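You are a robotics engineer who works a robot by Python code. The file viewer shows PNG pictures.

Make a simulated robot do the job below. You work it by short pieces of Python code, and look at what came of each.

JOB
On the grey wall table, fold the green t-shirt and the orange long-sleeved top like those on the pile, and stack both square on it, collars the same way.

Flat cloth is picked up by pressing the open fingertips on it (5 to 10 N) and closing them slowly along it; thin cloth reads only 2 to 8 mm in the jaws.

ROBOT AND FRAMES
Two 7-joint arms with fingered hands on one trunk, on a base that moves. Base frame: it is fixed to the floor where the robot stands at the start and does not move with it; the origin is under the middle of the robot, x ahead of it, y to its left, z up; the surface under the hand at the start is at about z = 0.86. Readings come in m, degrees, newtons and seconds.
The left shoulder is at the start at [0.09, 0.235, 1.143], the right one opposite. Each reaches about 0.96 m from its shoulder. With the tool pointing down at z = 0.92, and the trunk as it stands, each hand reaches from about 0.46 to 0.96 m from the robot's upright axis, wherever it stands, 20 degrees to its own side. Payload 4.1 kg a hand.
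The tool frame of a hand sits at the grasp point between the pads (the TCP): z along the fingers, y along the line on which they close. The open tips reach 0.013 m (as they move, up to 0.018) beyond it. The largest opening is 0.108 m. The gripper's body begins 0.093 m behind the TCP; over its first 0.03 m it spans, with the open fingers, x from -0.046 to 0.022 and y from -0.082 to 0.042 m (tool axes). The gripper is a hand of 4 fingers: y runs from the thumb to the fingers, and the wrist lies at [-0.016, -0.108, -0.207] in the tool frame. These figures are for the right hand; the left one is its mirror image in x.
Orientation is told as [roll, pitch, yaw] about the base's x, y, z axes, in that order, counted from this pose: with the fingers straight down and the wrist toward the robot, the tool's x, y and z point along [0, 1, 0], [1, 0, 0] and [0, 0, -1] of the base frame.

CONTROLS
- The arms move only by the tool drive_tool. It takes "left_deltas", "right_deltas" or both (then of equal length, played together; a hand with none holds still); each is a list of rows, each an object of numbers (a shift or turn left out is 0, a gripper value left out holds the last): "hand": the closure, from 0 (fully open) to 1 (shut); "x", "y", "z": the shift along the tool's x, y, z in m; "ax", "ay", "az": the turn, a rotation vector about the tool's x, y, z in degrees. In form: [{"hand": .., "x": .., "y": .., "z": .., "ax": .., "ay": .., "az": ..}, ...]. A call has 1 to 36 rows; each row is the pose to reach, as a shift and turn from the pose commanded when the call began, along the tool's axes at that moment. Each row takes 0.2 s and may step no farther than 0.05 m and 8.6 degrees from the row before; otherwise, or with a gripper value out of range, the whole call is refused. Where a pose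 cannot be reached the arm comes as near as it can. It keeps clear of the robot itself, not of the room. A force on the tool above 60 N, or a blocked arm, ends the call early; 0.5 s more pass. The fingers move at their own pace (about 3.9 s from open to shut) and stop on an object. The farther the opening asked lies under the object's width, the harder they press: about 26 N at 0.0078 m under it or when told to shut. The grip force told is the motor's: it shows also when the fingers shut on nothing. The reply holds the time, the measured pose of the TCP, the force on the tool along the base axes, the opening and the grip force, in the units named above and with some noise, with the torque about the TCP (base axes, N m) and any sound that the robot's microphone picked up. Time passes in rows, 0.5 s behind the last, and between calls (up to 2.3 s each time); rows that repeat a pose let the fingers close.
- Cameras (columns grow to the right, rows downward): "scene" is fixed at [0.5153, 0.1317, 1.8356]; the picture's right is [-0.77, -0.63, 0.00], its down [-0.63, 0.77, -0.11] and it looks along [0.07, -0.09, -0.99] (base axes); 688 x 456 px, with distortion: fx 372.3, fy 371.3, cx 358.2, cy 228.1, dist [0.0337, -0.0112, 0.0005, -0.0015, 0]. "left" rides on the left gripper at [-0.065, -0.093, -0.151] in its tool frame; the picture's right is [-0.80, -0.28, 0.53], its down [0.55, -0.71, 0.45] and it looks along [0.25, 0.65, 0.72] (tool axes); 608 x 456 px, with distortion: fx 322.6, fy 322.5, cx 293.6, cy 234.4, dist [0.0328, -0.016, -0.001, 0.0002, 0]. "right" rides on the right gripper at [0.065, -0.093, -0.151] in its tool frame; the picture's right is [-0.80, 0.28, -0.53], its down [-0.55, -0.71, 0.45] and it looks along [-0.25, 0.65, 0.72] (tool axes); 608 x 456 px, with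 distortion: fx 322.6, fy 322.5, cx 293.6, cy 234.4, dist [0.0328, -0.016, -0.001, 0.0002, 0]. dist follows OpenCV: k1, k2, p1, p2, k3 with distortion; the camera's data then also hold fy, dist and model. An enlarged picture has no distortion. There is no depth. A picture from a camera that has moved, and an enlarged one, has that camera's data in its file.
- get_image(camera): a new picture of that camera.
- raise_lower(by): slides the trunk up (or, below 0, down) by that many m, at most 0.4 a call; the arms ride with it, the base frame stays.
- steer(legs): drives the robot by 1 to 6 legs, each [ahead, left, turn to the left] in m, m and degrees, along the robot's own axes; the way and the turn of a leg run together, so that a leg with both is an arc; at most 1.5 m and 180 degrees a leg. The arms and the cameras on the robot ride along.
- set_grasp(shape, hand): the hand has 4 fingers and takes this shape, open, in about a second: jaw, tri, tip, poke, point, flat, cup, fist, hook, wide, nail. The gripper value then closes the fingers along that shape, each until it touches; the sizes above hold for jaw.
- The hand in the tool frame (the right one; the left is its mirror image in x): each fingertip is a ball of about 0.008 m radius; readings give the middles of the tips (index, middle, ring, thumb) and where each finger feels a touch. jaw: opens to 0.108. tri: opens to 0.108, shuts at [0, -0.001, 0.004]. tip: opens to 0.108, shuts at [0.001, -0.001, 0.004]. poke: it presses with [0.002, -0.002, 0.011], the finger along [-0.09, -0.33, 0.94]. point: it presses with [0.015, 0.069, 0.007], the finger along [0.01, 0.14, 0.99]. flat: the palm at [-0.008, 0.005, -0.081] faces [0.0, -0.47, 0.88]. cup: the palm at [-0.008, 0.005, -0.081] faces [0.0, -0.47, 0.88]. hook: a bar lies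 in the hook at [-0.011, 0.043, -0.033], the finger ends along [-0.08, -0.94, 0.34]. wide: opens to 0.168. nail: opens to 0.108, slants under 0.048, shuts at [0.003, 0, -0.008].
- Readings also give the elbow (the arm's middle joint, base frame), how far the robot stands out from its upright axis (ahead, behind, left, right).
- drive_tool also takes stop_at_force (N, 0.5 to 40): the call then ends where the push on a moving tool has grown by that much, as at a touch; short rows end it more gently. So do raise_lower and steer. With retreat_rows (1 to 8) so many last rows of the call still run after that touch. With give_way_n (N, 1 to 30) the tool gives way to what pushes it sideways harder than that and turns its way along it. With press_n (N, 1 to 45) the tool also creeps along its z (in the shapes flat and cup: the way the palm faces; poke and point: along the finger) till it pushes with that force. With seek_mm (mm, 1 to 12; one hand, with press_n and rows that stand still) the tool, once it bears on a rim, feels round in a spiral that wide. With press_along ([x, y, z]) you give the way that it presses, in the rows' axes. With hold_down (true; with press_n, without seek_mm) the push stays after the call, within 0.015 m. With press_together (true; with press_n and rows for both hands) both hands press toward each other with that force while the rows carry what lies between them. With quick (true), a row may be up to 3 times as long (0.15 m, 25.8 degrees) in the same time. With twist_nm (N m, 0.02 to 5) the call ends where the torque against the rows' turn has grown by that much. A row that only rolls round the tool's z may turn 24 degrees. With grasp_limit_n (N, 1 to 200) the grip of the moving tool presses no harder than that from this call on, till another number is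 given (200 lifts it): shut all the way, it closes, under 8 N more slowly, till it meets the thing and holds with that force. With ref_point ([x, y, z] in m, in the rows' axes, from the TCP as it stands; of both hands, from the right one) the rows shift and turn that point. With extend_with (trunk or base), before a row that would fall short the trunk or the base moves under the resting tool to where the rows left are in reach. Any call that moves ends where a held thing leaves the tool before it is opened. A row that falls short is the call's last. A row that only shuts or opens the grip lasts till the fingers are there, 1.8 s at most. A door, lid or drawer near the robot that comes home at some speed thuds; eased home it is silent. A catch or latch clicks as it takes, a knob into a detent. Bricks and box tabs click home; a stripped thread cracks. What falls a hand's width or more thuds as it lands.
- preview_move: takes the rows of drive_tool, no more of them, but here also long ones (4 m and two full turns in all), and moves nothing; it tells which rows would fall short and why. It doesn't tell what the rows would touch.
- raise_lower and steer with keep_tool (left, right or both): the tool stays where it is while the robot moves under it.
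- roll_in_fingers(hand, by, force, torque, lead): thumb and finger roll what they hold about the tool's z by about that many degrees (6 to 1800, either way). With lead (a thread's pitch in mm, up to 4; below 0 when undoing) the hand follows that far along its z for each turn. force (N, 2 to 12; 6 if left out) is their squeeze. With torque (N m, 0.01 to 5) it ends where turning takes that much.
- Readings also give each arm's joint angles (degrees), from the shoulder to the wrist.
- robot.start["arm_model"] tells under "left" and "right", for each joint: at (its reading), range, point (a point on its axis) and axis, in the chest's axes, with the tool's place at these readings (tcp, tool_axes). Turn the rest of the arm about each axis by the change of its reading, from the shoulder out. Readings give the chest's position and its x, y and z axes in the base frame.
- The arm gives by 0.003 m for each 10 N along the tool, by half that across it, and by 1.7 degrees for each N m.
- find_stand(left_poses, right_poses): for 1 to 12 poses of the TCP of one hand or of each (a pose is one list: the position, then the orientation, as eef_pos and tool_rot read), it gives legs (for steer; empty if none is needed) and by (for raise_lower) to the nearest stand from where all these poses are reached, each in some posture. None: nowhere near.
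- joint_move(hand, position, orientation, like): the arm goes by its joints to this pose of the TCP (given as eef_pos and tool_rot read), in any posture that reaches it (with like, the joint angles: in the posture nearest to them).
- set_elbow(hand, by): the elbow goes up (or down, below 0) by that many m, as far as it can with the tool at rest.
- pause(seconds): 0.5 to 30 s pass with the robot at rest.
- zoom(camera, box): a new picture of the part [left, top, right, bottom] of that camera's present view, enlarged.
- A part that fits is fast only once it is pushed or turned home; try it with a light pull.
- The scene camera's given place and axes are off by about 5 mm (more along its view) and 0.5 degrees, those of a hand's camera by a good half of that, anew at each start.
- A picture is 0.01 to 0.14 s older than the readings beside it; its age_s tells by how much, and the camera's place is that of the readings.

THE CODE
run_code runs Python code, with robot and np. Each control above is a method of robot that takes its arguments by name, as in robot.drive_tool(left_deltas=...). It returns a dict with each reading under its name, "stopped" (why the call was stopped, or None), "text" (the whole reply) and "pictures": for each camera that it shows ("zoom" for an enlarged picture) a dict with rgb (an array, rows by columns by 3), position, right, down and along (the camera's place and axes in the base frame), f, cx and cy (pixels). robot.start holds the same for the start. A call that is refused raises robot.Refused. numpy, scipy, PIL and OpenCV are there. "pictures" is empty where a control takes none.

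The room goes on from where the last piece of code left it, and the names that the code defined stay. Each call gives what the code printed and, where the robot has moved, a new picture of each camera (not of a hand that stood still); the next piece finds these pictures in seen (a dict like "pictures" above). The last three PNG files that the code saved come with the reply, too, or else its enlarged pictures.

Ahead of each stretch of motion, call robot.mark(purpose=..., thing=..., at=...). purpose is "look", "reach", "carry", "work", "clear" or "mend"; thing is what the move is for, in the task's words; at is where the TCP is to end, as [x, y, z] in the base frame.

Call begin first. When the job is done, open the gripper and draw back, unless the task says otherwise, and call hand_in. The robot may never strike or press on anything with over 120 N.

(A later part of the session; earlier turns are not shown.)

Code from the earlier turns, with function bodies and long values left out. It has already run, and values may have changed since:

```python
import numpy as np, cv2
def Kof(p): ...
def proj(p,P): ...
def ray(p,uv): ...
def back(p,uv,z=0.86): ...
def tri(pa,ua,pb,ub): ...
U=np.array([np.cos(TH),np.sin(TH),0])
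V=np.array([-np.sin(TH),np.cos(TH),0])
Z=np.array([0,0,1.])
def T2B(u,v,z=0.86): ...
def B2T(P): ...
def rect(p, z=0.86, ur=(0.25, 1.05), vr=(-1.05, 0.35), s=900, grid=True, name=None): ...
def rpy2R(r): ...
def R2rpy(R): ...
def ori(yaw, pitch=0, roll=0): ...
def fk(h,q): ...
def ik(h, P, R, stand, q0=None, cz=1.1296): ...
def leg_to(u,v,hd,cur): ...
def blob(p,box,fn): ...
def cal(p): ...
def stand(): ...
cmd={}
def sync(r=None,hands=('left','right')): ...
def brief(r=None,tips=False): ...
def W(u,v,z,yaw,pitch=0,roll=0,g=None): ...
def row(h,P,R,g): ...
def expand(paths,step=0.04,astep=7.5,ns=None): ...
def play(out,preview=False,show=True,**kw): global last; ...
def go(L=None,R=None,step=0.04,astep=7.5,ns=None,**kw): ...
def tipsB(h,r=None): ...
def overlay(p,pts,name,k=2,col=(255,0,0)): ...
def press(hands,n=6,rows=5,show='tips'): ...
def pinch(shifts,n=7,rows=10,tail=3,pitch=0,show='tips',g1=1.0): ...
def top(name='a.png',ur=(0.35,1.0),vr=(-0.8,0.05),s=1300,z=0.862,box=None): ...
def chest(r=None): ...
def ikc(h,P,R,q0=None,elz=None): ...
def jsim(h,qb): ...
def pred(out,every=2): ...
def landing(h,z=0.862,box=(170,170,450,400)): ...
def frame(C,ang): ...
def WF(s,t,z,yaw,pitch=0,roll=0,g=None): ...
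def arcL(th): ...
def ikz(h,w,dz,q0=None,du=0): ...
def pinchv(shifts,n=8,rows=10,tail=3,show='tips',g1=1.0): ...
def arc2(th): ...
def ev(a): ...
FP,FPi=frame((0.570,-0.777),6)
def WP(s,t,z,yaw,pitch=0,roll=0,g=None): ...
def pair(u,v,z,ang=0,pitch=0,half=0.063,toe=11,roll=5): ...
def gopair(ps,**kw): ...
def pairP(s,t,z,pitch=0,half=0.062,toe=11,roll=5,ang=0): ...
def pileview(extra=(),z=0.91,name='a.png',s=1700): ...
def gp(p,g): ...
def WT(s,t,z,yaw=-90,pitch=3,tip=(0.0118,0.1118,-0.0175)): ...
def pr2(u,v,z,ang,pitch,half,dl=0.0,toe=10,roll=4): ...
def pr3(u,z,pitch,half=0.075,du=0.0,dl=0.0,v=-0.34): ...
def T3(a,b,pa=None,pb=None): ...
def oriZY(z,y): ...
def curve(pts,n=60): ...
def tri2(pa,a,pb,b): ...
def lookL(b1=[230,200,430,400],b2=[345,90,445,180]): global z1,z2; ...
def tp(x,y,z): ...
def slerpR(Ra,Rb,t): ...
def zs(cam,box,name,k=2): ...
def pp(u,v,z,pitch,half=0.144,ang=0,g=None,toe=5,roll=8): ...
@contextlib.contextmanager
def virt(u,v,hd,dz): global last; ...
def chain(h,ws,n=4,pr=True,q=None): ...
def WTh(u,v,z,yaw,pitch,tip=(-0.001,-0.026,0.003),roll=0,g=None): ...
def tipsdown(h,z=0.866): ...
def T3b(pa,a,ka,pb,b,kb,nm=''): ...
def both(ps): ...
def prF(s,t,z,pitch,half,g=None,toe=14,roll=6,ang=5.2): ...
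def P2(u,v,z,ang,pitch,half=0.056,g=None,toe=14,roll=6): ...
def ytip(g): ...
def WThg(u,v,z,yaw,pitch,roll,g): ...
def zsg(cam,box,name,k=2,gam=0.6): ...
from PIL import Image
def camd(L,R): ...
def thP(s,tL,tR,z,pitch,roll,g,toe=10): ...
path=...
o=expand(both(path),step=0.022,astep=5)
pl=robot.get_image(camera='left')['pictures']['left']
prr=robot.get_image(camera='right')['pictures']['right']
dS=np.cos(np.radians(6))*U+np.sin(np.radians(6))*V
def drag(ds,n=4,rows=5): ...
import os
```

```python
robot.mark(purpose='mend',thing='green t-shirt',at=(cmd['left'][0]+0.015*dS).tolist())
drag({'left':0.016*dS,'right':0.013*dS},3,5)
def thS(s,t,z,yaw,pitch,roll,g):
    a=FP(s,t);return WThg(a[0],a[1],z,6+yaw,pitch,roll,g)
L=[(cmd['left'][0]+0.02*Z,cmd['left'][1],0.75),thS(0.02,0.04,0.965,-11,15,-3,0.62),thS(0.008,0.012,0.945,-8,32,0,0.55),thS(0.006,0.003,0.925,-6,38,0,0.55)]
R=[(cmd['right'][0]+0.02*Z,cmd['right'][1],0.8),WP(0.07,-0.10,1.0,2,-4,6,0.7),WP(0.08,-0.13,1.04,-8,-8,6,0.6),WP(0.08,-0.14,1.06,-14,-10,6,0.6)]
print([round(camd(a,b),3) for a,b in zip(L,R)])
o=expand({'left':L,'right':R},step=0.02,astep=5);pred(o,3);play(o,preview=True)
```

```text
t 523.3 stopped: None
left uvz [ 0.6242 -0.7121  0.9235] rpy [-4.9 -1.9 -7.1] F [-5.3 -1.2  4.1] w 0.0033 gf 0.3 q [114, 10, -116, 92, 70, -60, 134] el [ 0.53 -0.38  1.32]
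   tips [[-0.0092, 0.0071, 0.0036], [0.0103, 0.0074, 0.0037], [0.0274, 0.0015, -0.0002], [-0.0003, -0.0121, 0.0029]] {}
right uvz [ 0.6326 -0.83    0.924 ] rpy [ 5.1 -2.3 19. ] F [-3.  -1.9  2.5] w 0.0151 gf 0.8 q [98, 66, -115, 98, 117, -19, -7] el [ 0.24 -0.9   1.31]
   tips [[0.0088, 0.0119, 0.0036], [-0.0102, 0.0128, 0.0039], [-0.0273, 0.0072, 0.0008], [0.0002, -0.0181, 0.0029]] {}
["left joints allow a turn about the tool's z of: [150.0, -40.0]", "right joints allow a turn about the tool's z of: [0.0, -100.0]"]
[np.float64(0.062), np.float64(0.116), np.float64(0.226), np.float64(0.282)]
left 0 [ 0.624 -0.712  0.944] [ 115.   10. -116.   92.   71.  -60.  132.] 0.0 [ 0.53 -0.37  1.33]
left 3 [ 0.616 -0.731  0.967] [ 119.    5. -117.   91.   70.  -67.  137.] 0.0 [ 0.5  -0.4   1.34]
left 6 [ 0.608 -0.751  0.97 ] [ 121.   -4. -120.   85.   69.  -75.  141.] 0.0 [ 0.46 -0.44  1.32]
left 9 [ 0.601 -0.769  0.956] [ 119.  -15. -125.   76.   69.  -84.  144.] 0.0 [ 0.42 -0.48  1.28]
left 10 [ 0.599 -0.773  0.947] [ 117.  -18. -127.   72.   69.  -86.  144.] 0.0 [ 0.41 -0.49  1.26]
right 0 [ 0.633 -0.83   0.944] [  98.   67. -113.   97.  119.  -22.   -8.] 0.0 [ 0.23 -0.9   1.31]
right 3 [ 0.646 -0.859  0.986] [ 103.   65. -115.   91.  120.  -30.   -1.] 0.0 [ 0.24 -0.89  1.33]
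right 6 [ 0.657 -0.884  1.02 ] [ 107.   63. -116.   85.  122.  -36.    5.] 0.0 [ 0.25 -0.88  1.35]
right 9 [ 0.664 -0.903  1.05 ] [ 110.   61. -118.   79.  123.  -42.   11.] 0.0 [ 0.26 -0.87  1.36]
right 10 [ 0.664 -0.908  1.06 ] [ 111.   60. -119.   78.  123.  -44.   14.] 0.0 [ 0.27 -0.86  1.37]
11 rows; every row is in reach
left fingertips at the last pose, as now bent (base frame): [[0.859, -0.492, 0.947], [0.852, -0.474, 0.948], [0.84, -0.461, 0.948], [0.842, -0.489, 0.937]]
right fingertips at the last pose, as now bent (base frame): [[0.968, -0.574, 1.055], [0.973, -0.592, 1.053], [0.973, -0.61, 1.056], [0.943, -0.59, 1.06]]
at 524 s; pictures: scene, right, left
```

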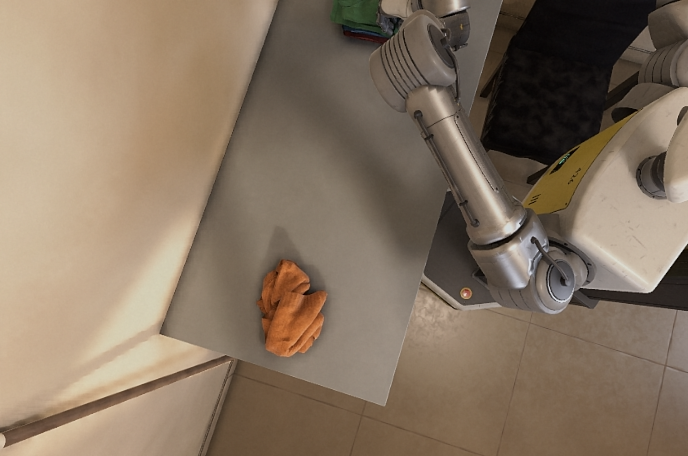

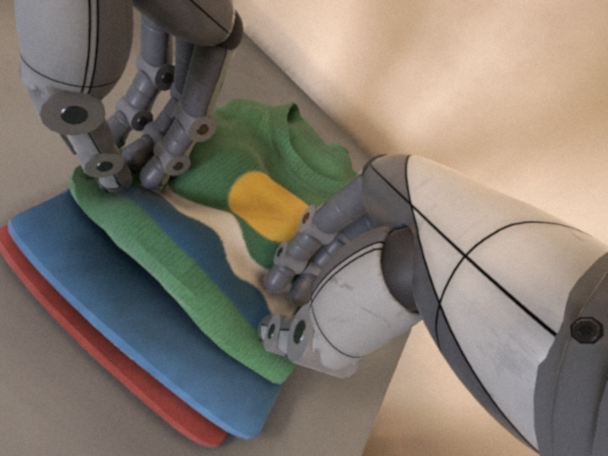

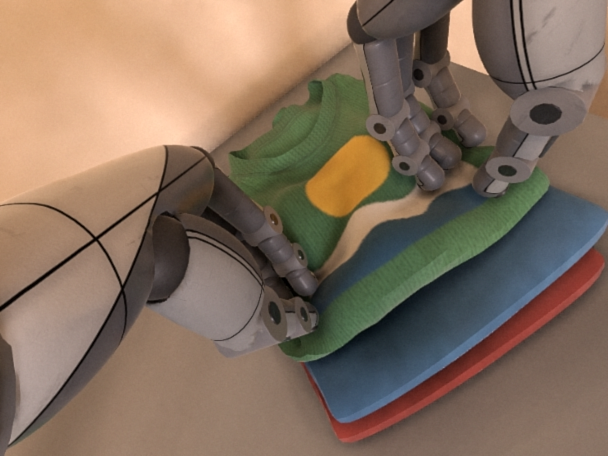

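```python
L=[(cmd['left'][0]+0.008*Z,cmd['left'][1],0.72),(cmd['left'][0]+0.025*Z,cmd['left'][1],0.68),thS(0.02,0.035,0.96,-11,17,-3,0.6),thS(0.008,0.010,0.942,-8,33,0,0.55),thS(0.006,0.003,0.922,-6,40,0,0.55)]
R=[(cmd['right'][0]+0.008*Z,cmd['right'][1],0.78),(cmd['right'][0]+0.025*Z,cmd['right'][1],0.75),WP(0.07,-0.10,1.0,2,-4,6,0.7),WP(0.08,-0.13,1.04,-8,-8,6,0.6),WP(0.08,-0.14,1.06,-14,-10,6,0.6)]
o=expand({'left':L,'right':R},step=0.02,astep=5,ns=[2,1,0,0,0])
robot.mark(purpose='mend',thing='green t-shirt',at=L[-1][0].tolist())
play(o,show='tips')
pl=robot.get_image(camera='left')['pictures']['left'];prr=robot.get_image(camera='right')['pictures']['right']
pileview([prr],z=0.908,s=1800)
```

```text
t 528.5 stopped: None
left uvz [ 0.599  -0.7736  0.9448] rpy [ -0.3 -39.9   0.4] F [1.5 1.2 0.6] w 0.0477 gf 0.0 q [86, -12, -97, 65, 21, -109, 121] el [ 0.48 -0.44  1.11]
   tips [[-0.0104, 0.0309, 0.0039], [0.0106, 0.0321, 0.0035], [0.0274, 0.0329, 0.0001], [0.0027, -0.0321, 0.0029]] {}
right uvz [ 0.6656 -0.9076  1.0595] rpy [ 6. 10. -8.] F [-0.5 -0.3 -1.5] w 0.0422 gf 0.3 q [111, 61, -119, 79, 122, -44, 15] el [ 0.26 -0.86  1.37]
   tips [[0.0085, 0.0297, 0.0043], [-0.0105, 0.0296, 0.0039], [-0.0273, 0.0295, 0.0004], [-0.0024, -0.0297, 0.0033]] {}
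["left joints allow a turn about the tool's z of: [120.0, 0.0]", "right joints allow a turn about the tool's z of: [110.0, -50.0]"]
at 528 s; pictures: scene, right, left, a.png
```

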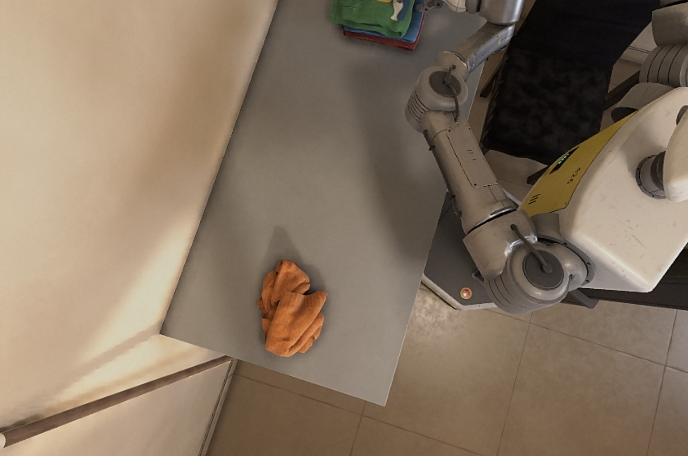

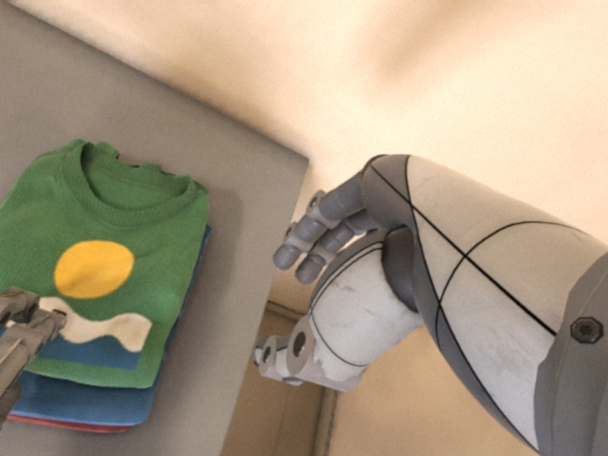

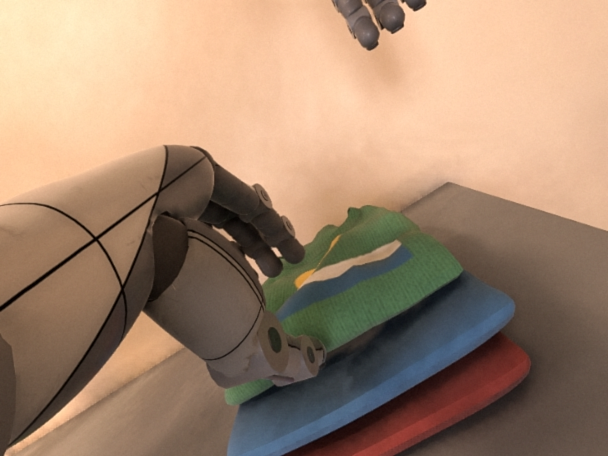

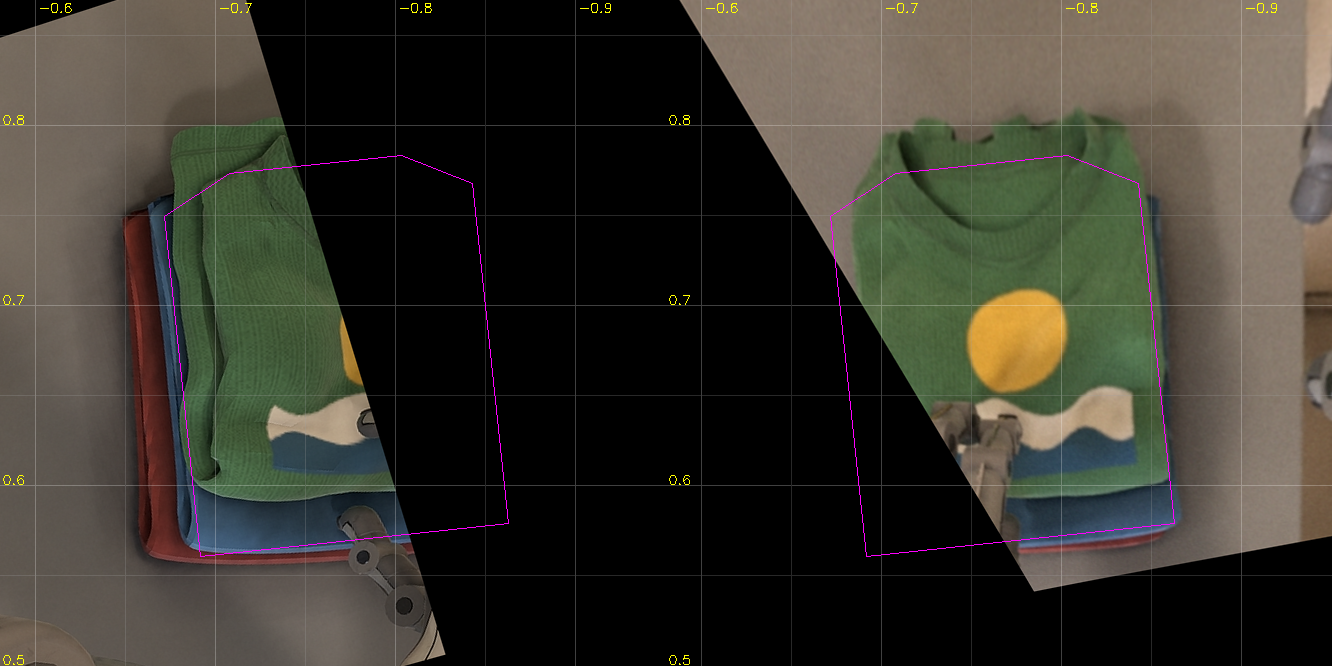

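```python
L=[thS(0.009,0.003,0.9095,-6,42,0,0.55),thS(0.025,0.003,0.909,-6,44,0,0.56),thS(0.04,0.003,0.909,-6,45,0,0.62)]
go(L=L,step=0.006,show='tips')
zs('left',[200,180,500,420],'a.png',1.5)
```

```text
t 530.5 stopped: None
left uvz [ 0.6283 -0.7699  0.9313] rpy [  0.1 -45.2   0.3] F [-0.4 -1.2  2.9] w 0.039 gf 0.1 q [85, -12, -102, 60, 19, -106, 122] el [ 0.47 -0.43  1.1 ]
   tips [[-0.0083, 0.0272, 0.0039], [0.01, 0.0285, 0.0034], [0.0264, 0.0279, 0.0005], [0.002, -0.0258, 0.0033]] {'left_touch': [None, None, None, [-0.0025, -0.0291, 0.0131]]}
right uvz [ 0.6656 -0.9075  1.0596] rpy [ 6. 10. -8.] F [-0.6 -0.6 -1.4] w 0.0422 gf 0.1 q [111, 61, -119, 80, 122, -44, 15] el [ 0.26 -0.86  1.37]
   tips [[0.0085, 0.0297, 0.0043], [-0.0105, 0.0296, 0.0039], [-0.0273, 0.0295, 0.0004], [-0.0024, -0.0297, 0.0033]] {}
["left joints allow a turn about the tool's z of: [120.0, 0.0]"]
at 531 s; pictures: scene, left, a.png
```

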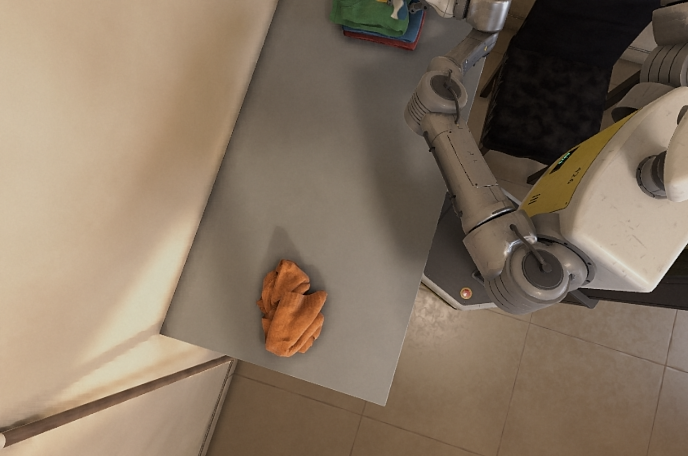

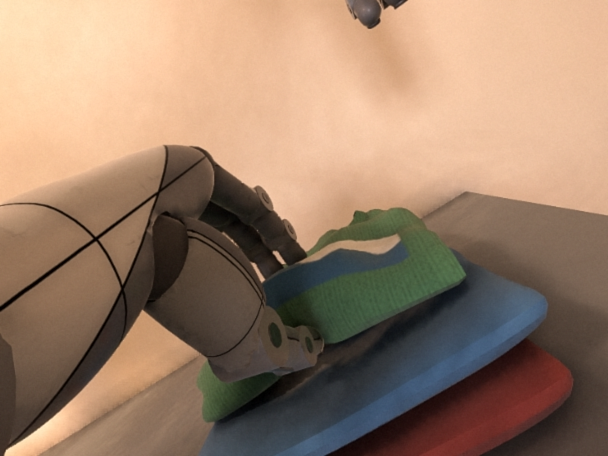

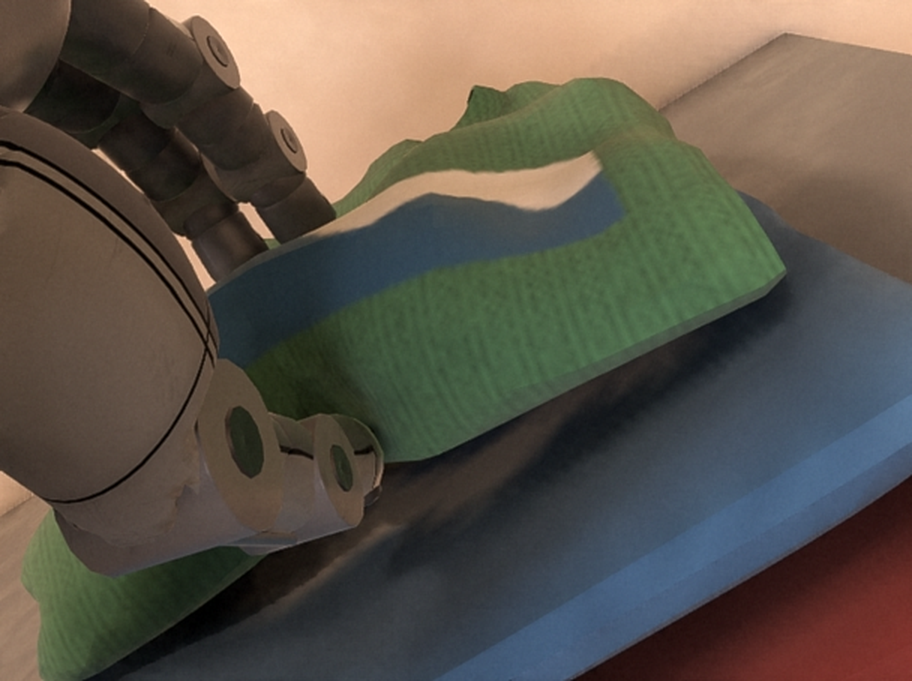

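```python
L=[thS(0.042,0.003,0.9105,-6,27,0,0.68),thS(0.046,0.003,0.9105,-6,20,0,0.8),thS(0.051,0.003,0.911,-6,24,0,1.0),thS(0.051,0.003,0.912,-6,24,0,1.0)]
go(L=L,step=0.006,astep=5,ns=[4,3,5,3],show='tips')
zs('left',[200,180,500,420],'b.png',1.5)
prr=robot.get_image(camera='right')['pictures']['right'];pileview([prr],z=0.908,s=1800)
```

```text
t 535.4 stopped: None
left uvz [ 0.6275 -0.7688  0.9188] rpy [ -0.3 -24.    0.1] F [ 3.2 -0.8  4.8] w 0.0111 gf 25.6 q [91, -6, -98, 68, 40, -97, 123] el [ 0.5  -0.42  1.15]
   tips [[-0.0081, 0.0147, 0.003], [0.0089, 0.0142, 0.0038], [0.0269, 0.0109, 0.0009], [-0.002, -0.0053, -0.0003]] {}
right uvz [ 0.6656 -0.9074  1.0595] rpy [ 6. 10. -8.] F [-0.6 -1.2 -1.4] w 0.0422 gf 0.0 q [111, 61, -119, 79, 122, -44, 15] el [ 0.26 -0.86  1.37]
   tips [[0.0085, 0.0297, 0.0043], [-0.0105, 0.0296, 0.0039], [-0.0273, 0.0295, 0.0004], [-0.0024, -0.0297, 0.0033]] {}
["left joints allow a turn about the tool's z of: [100.0, -10.0]"]
at 536 s; pictures: scene, left, b.png, a.png
```

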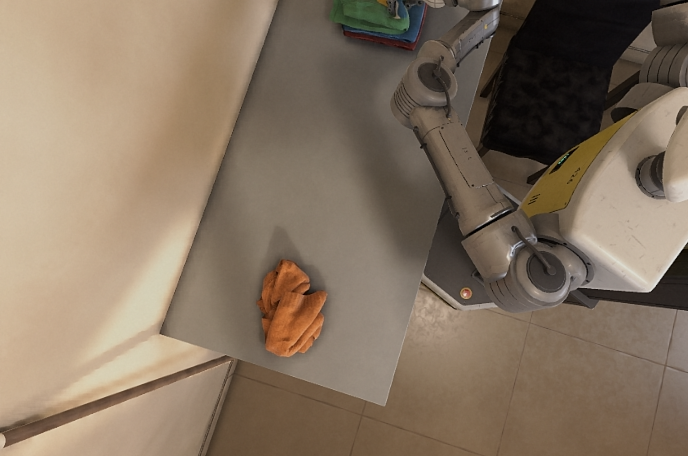

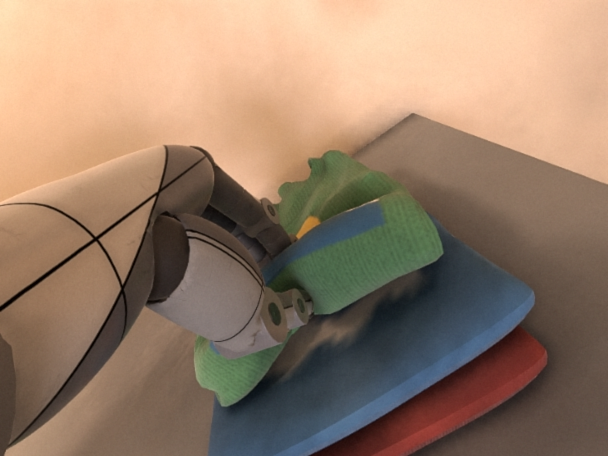

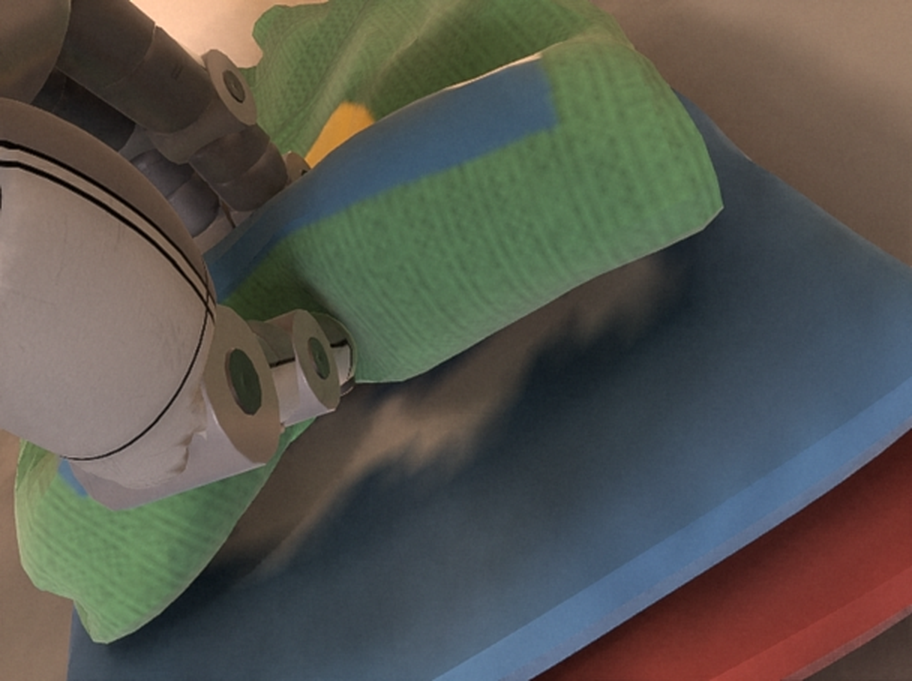

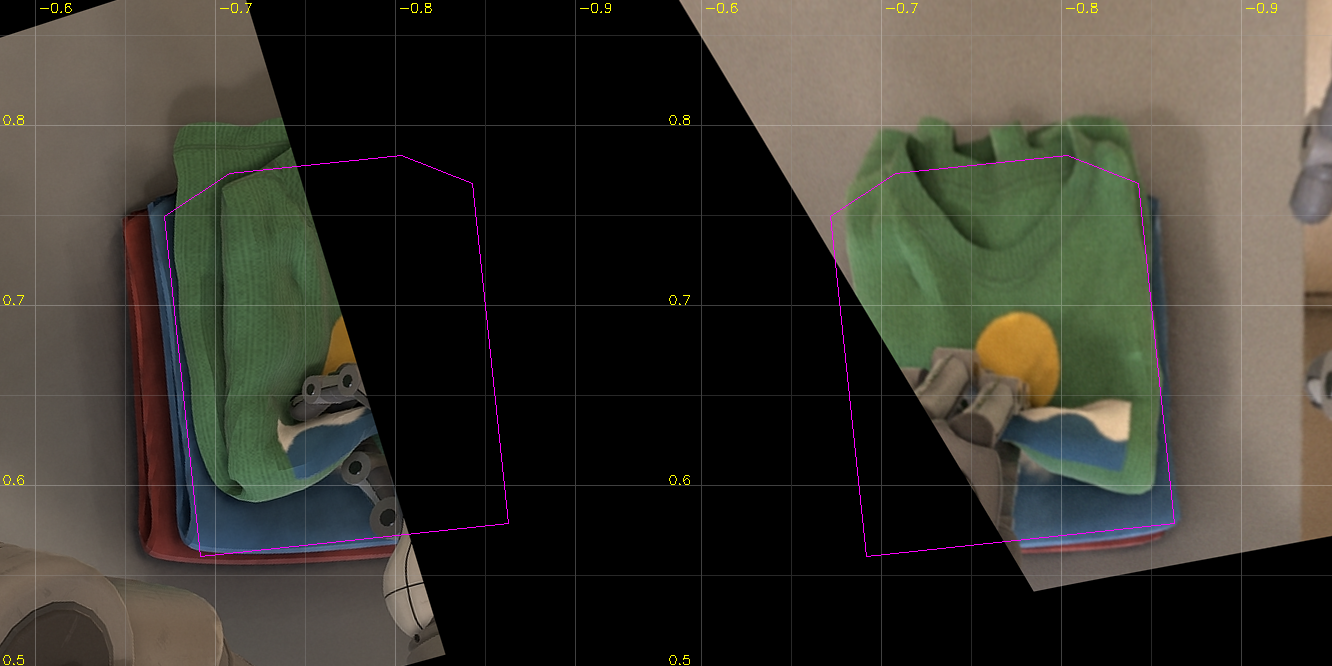

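```python
L=[thS(0.048,0.003,0.921,-6,30,0,1.0),thS(0.027,0.003,0.921,-6,42,0,1.0)]
go(L=L,step=0.006,astep=5,show='tips')
prr=robot.get_image(camera='right')['pictures']['right'];pileview([prr],z=0.908,s=1800)
```

```text
t 538.0 stopped: None
left uvz [ 0.6006 -0.7714  0.9289] rpy [  0. -42.   0.] F [-0.  -0.6  1.3] w 0.0098 gf 25.3 q [82, -13, -97, 62, 15, -108, 119] el [ 0.47 -0.43  1.09]
   tips [[-0.0081, 0.0147, 0.003], [0.0089, 0.0142, 0.0038], [0.0268, 0.0099, 0.0011], [-0.0015, -0.0057, 0.0011]] {}
right uvz [ 0.6655 -0.9076  1.0594] rpy [ 6. 10. -8.] F [-0.6 -1.3 -1.4] w 0.0422 gf 0.1 q [111, 61, -119, 79, 122, -44, 15] el [ 0.26 -0.86  1.37]
   tips [[0.0085, 0.0297, 0.0043], [-0.0105, 0.0296, 0.0039], [-0.0273, 0.0295, 0.0004], [-0.0024, -0.0297, 0.0033]] {}
["left joints allow a turn about the tool's z of: [130.0, 0.0]"]
at 538 s; pictures: scene, left, a.png
```

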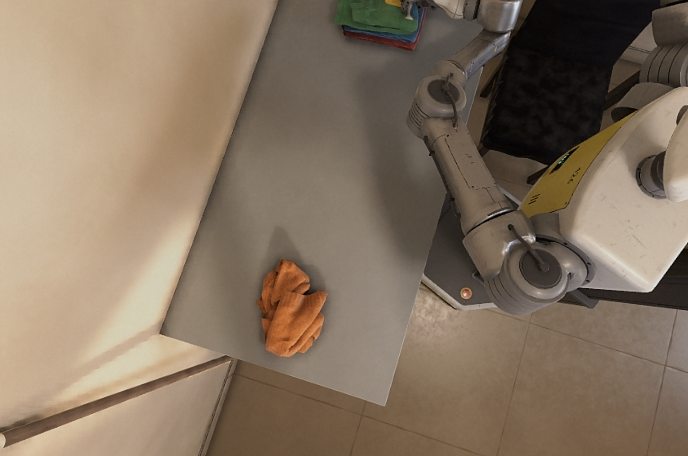

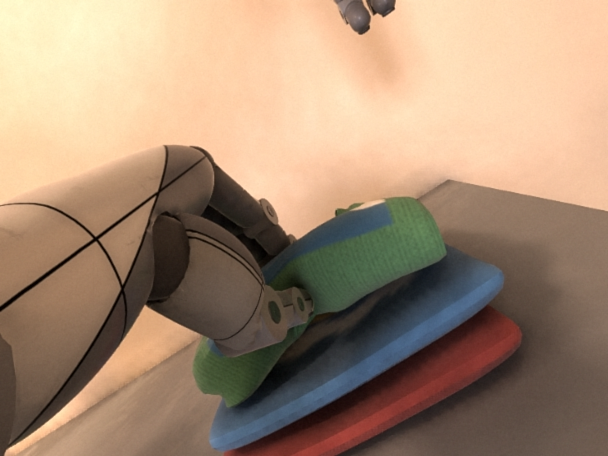

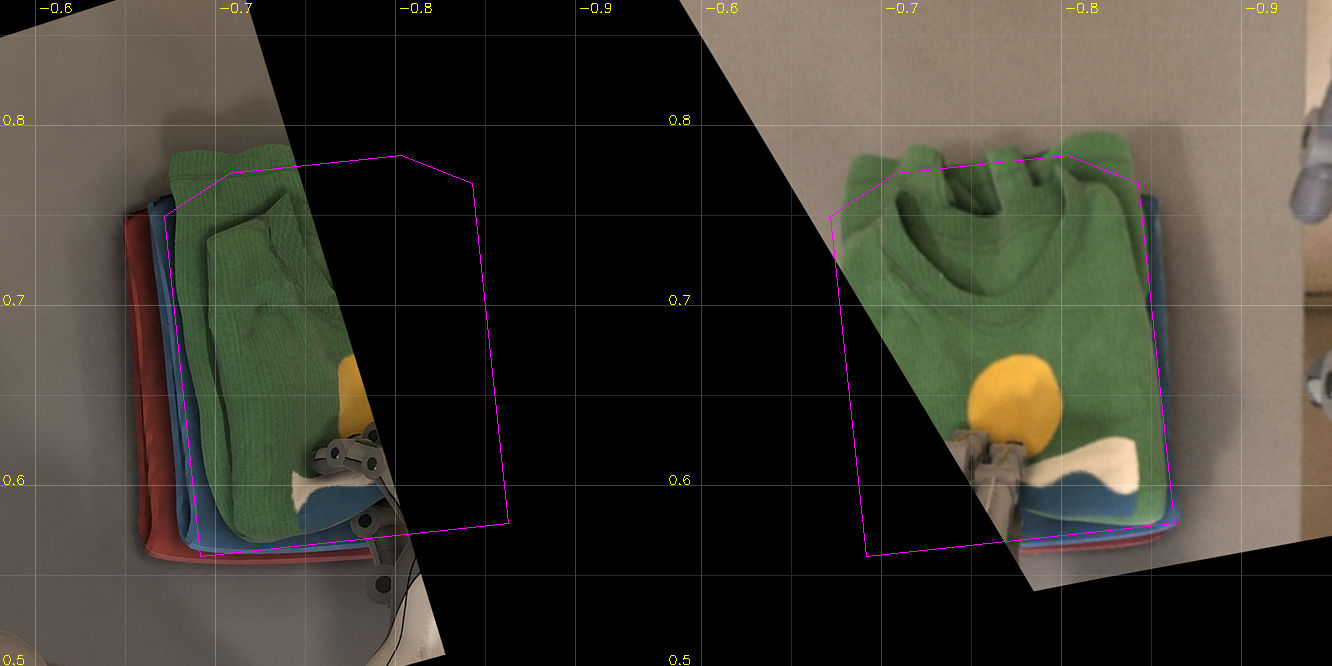

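```python
L=[thS(0.015,0.004,0.920,-6,42,0,1.0),thS(0.015,0.004,0.916,-6,28,0,1.0),thS(0.012,0.004,0.9145,-6,14,0,0.8),thS(0.0,0.004,0.916,-6,7,0,0.6),thS(-0.011,0.004,0.919,-6,4,0,0.45)]
go(L=L,step=0.006,astep=5,ns=[2,3,5,4,3],show='tips')
prr=robot.get_image(camera='right')['pictures']['right'];pileview([prr],z=0.908,s=1800)
```

```text
t 542.4 stopped: None
left uvz [ 0.5961 -0.7745  0.9244] rpy [ 0.1 -4.   0.2] F [-0.1  1.4 -0.4] w 0.058 gf 0.0 q [96, -3, -92, 69, 60, -89, 119] el [ 0.51 -0.42  1.19]
   tips [[-0.0087, 0.0371, 0.0033], [0.0098, 0.0396, 0.004], [0.0272, 0.0418, -0.0011], [0.0042, -0.0371, 0.0029]] {}
right uvz [ 0.6654 -0.9077  1.0594] rpy [ 6. 10. -8.] F [ 0.2 -1.5 -1. ] w 0.0422 gf 0.0 q [112, 61, -120, 79, 123, -43, 15] el [ 0.26 -0.86  1.37]
   tips [[0.0085, 0.0297, 0.0043], [-0.0105, 0.0296, 0.0039], [-0.0273, 0.0295, 0.0004], [-0.0024, -0.0297, 0.0033]] {}
["left joints allow a turn about the tool's z of: [90.0, -10.0]"]
at 543 s; pictures: scene, left, a.png
```

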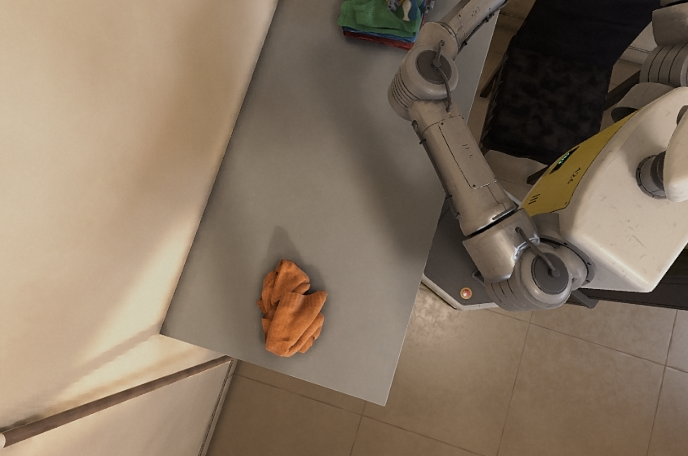

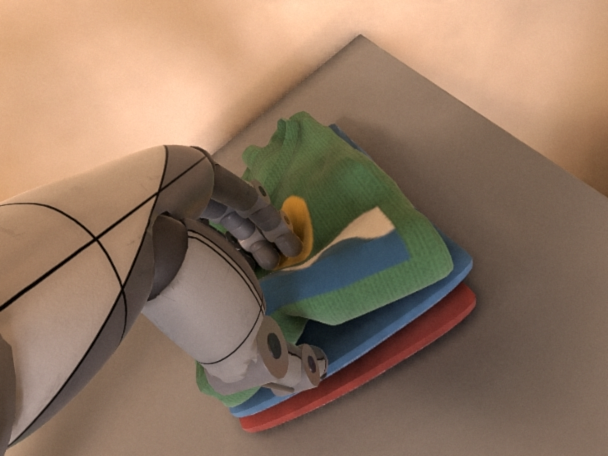

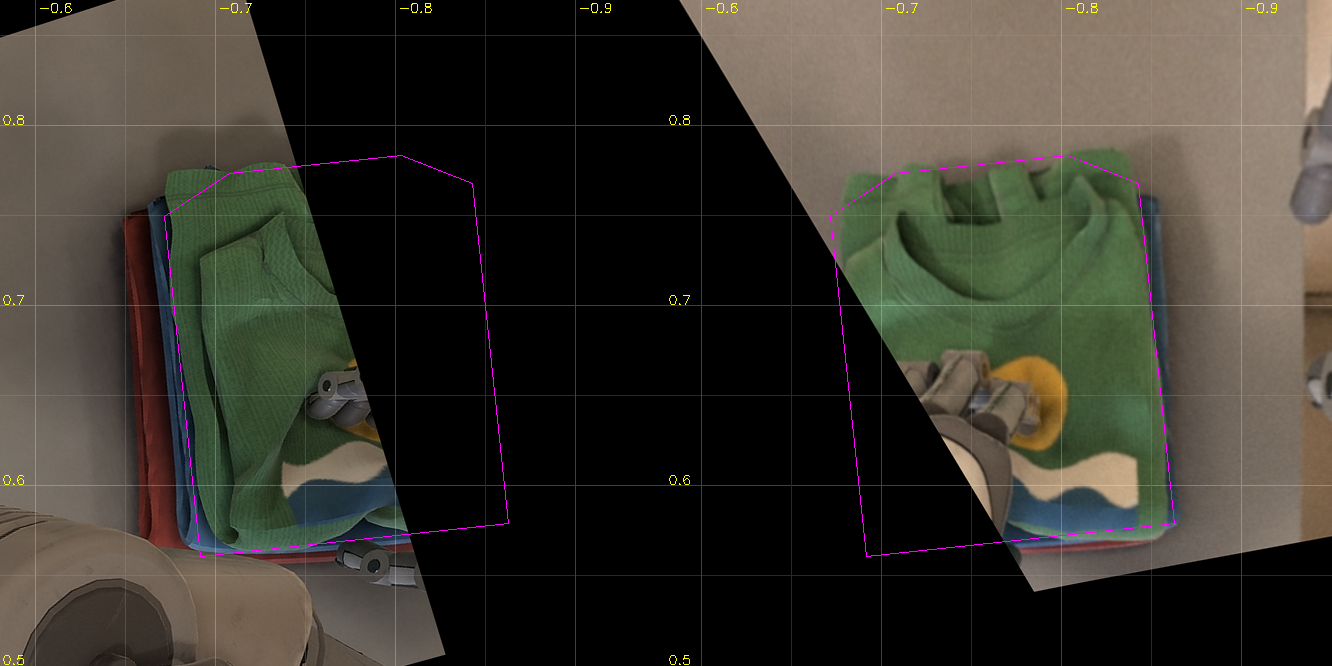

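```python
L=[(cmd['left'][0]+0.03*Z,cmd['left'][1],0.5),WP(0.09,0.06,1.0,-13,-3,-5,0.7)]
R=[(cmd['right'][0],cmd['right'][1],0.6),WP(0.10,-0.08,1.02,0,-6,6,0.7)]
print([round(camd(a,b),3) for a,b in zip(L,R)])
go(L=L,R=R,step=0.02,astep=5)
pl=robot.get_image(camera='left')['pictures']['left'];prr=robot.get_image(camera='right')['pictures']['right']
pileview([pl,prr],z=0.915,s=1400)
```

```text
[np.float64(0.175), np.float64(0.071)]
t 545.5 stopped: None
left uvz [ 0.6535 -0.7072  0.9993] rpy [-4.9  2.7 -6.8] F [-0.9 -0.2  0.6] w 0.0324 gf 0.1 q [98, 18, -87, 88, 63, -83, 112] el [ 0.59 -0.32  1.25]
right uvz [ 0.6793 -0.8448  1.0198] rpy [6.1 5.9 6. ] F [-0.7 -1.5  0. ] w 0.0316 gf 0.0 q [108, 60, -116, 86, 121, -35, 7] el [ 0.27 -0.86  1.36]
["left joints allow a turn about the tool's z of: [140.0, -40.0]", "right joints allow a turn about the tool's z of: [30.0, -60.0]"]
at 546 s; pictures: scene, right, left, a.png
```

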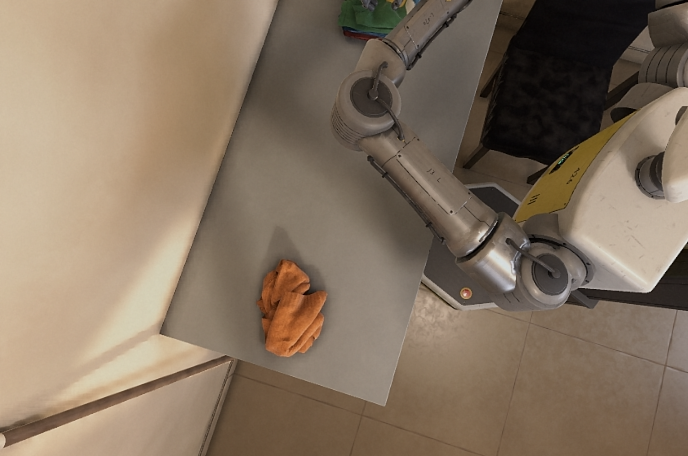

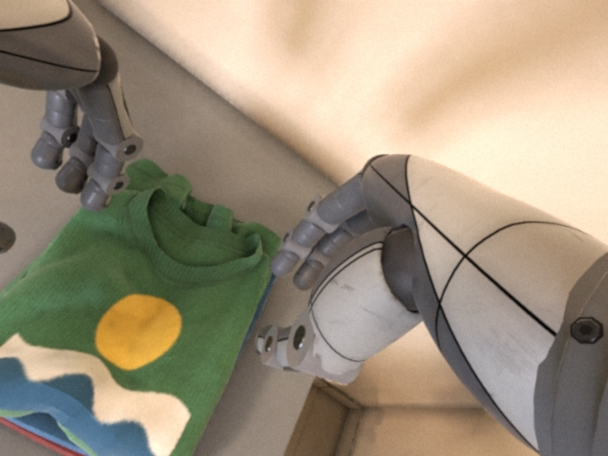

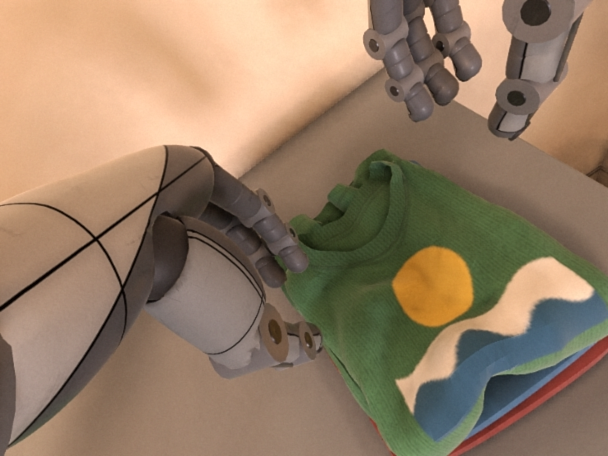

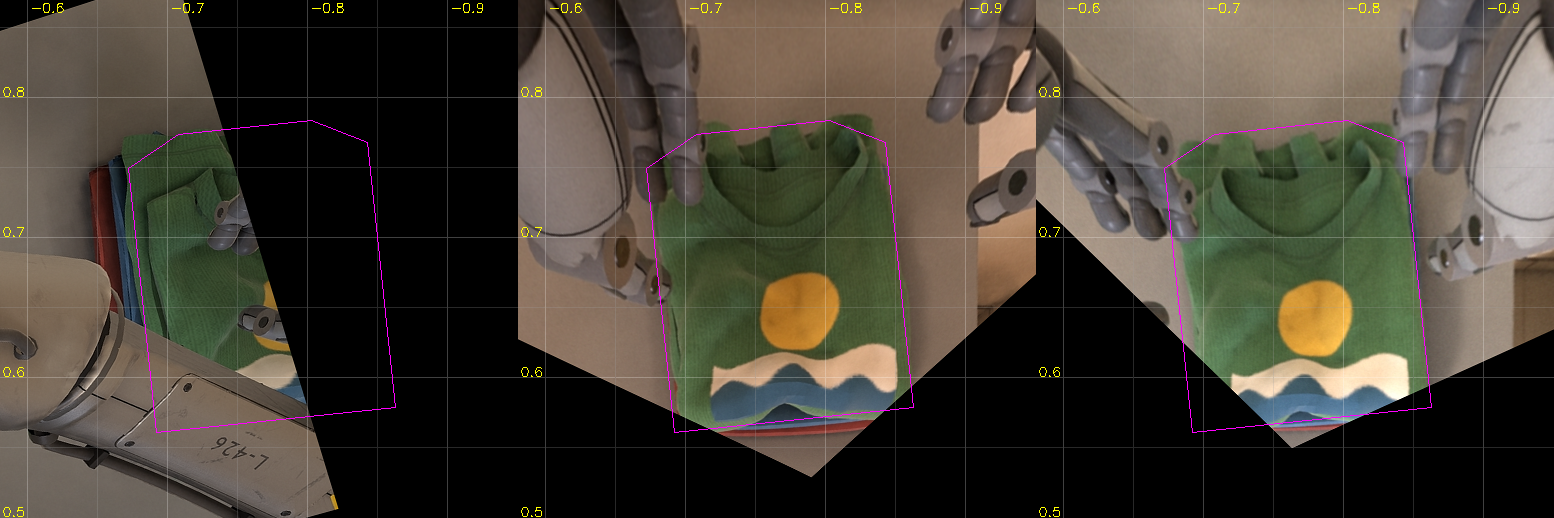

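```python
path=[gp(pairP(0.122,-0.002,0.965,1,0.06,12,6),0.74),gp(pairP(0.125,-0.002,0.932,2,0.058,12,6),0.76)]
print([round(camd(*p),3) for p in path])
robot.mark(purpose='work',thing='green t-shirt',at=path[-1][0][0].tolist())
play(expand(both(path),step=0.018,astep=5),show=False);press(('left','right'),3,5,show=False)
dT=-np.sin(np.radians(6))*U+np.cos(np.radians(6))*V
drag({'left':0.025*dS+0.006*dT,'right':0.019*dS-0.002*dT},3,8)
pl=robot.get_image(camera='left')['pictures']['left'];prr=robot.get_image(camera='right')['pictures']['right']
pileview([pl,prr],z=0.915,s=1400)
```

```text
[np.float64(0.064), np.float64(0.061)]
t 551.4 stopped: None
left uvz [ 0.7133 -0.7002  0.9241] rpy [-6.2 -1.9 -5.9] F [-2.5  0.2 -0.3] w 0.0211 gf 1.8 q [90, 17, -92, 82, 52, -75, 112] el [ 0.6  -0.31  1.19]
   tips [[-0.0091, 0.0159, 0.0045], [0.0096, 0.0178, 0.0039], [0.0271, 0.013, 0.0006], [0.0003, -0.0175, 0.001]] {}
right uvz [ 0.7197 -0.8225  0.9241] rpy [ 6.2 -1.7 18. ] F [-3.1 -2.   2.1] w 0.0255 gf 0.0 q [91, 54, -104, 78, 124, -29, -13] el [ 0.3  -0.87  1.26]
   tips [[0.0087, 0.0204, 0.0044], [-0.0102, 0.0202, 0.0035], [-0.027, 0.0221, 0.0002], [-0.0009, -0.0221, 0.0026]] {}
["left joints allow a turn about the tool's z of: [70.0, -50.0]", "right joints allow a turn about the tool's z of: [20.0, -40.0]"]
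at 552 s; pictures: scene, right, left, a.png
```

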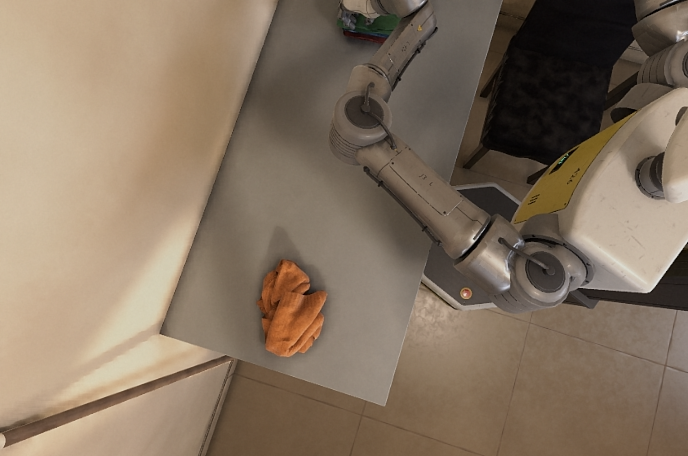

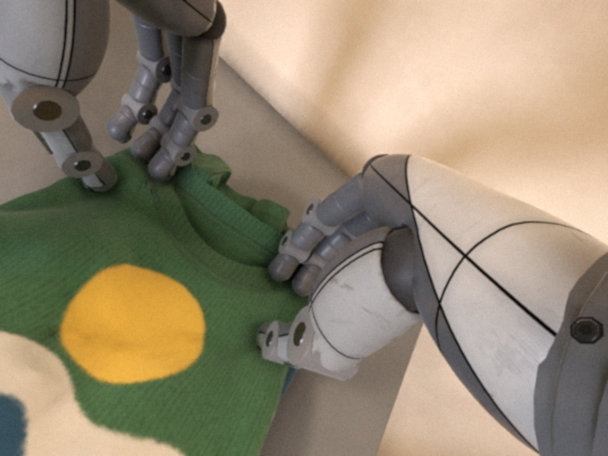

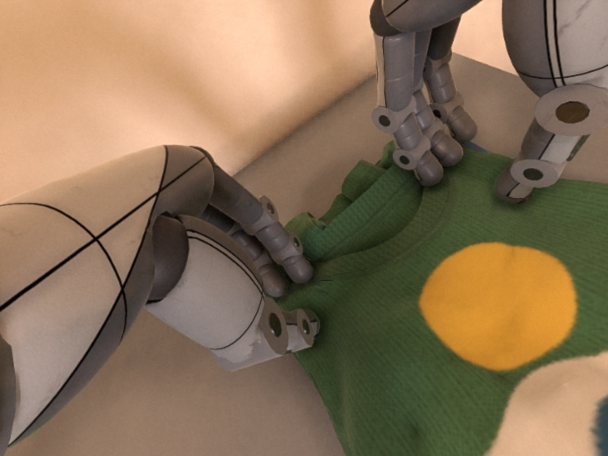

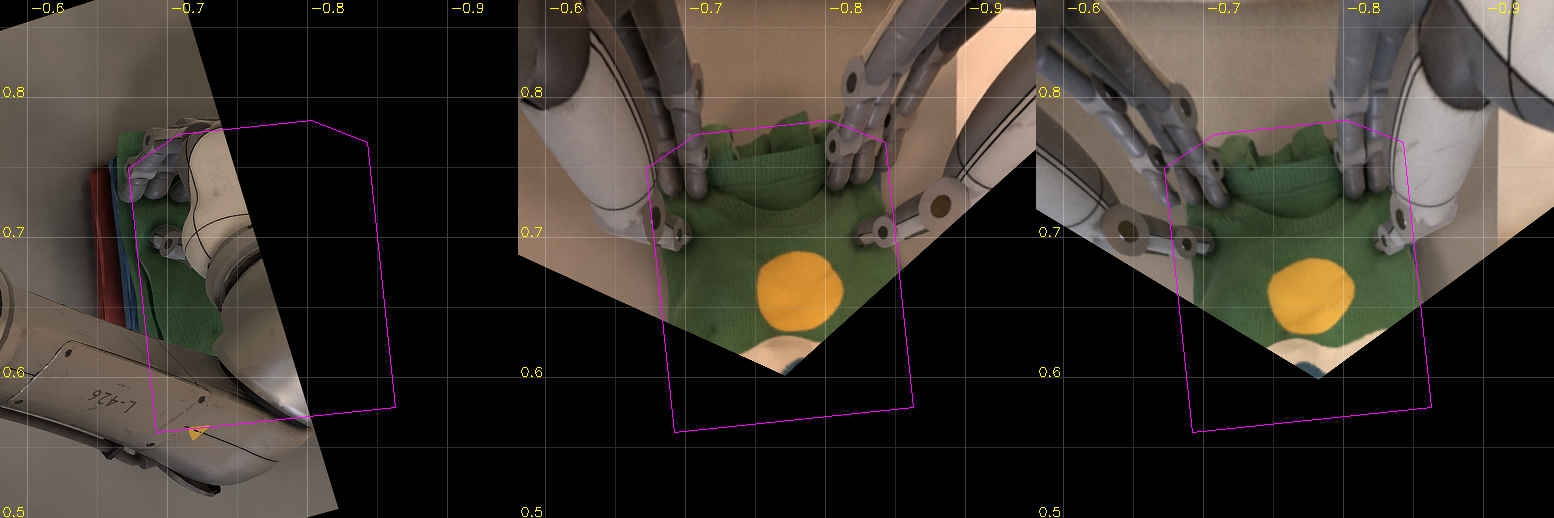

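```python
L=[(cmd['left'][0]+0.03*Z,cmd['left'][1],0.7),WP(0.08,0.13,1.06,-18,-6,-4,0.6)]
R=[(cmd['right'][0]+0.03*Z,cmd['right'][1],0.7),WP(0.07,-0.06,1.07,-12,-8,4,0.6)]
print([round(camd(a,b),3) for a,b in zip(L,R)])
robot.mark(purpose='clear',thing='green t-shirt',at=L[-1][0].tolist())
go(L=L,R=R,step=0.025,astep=6)
pl=robot.get_image(camera='left')['pictures']['left'];prr=robot.get_image(camera='right')['pictures']['right']
pileview([pl,prr],z=0.915,s=1400)
```

```text
[np.float64(0.069), np.float64(0.097)]
t 554.5 stopped: None
left uvz [ 0.634  -0.6393  1.0591] rpy [ -3.8   5.7 -11.8] F [0.7 0.  0.7] w 0.0436 gf 0.1 q [100, 30, -81, 104, 70, -86, 108] el [ 0.61 -0.25  1.29]
right uvz [ 0.6449 -0.8288  1.0695] rpy [ 4.   7.7 -5.8] F [ 1.  -0.2 -0.9] w 0.0435 gf 0.0 q [119, 64, -125, 99, 108, -36, 34] el [ 0.23 -0.85  1.41]
["left joints allow a turn about the tool's z of: [170.0, -70.0]", "right joints allow a turn about the tool's z of: [50.0, -100.0]"]
at 554 s; pictures: scene, right, left, a.png
```

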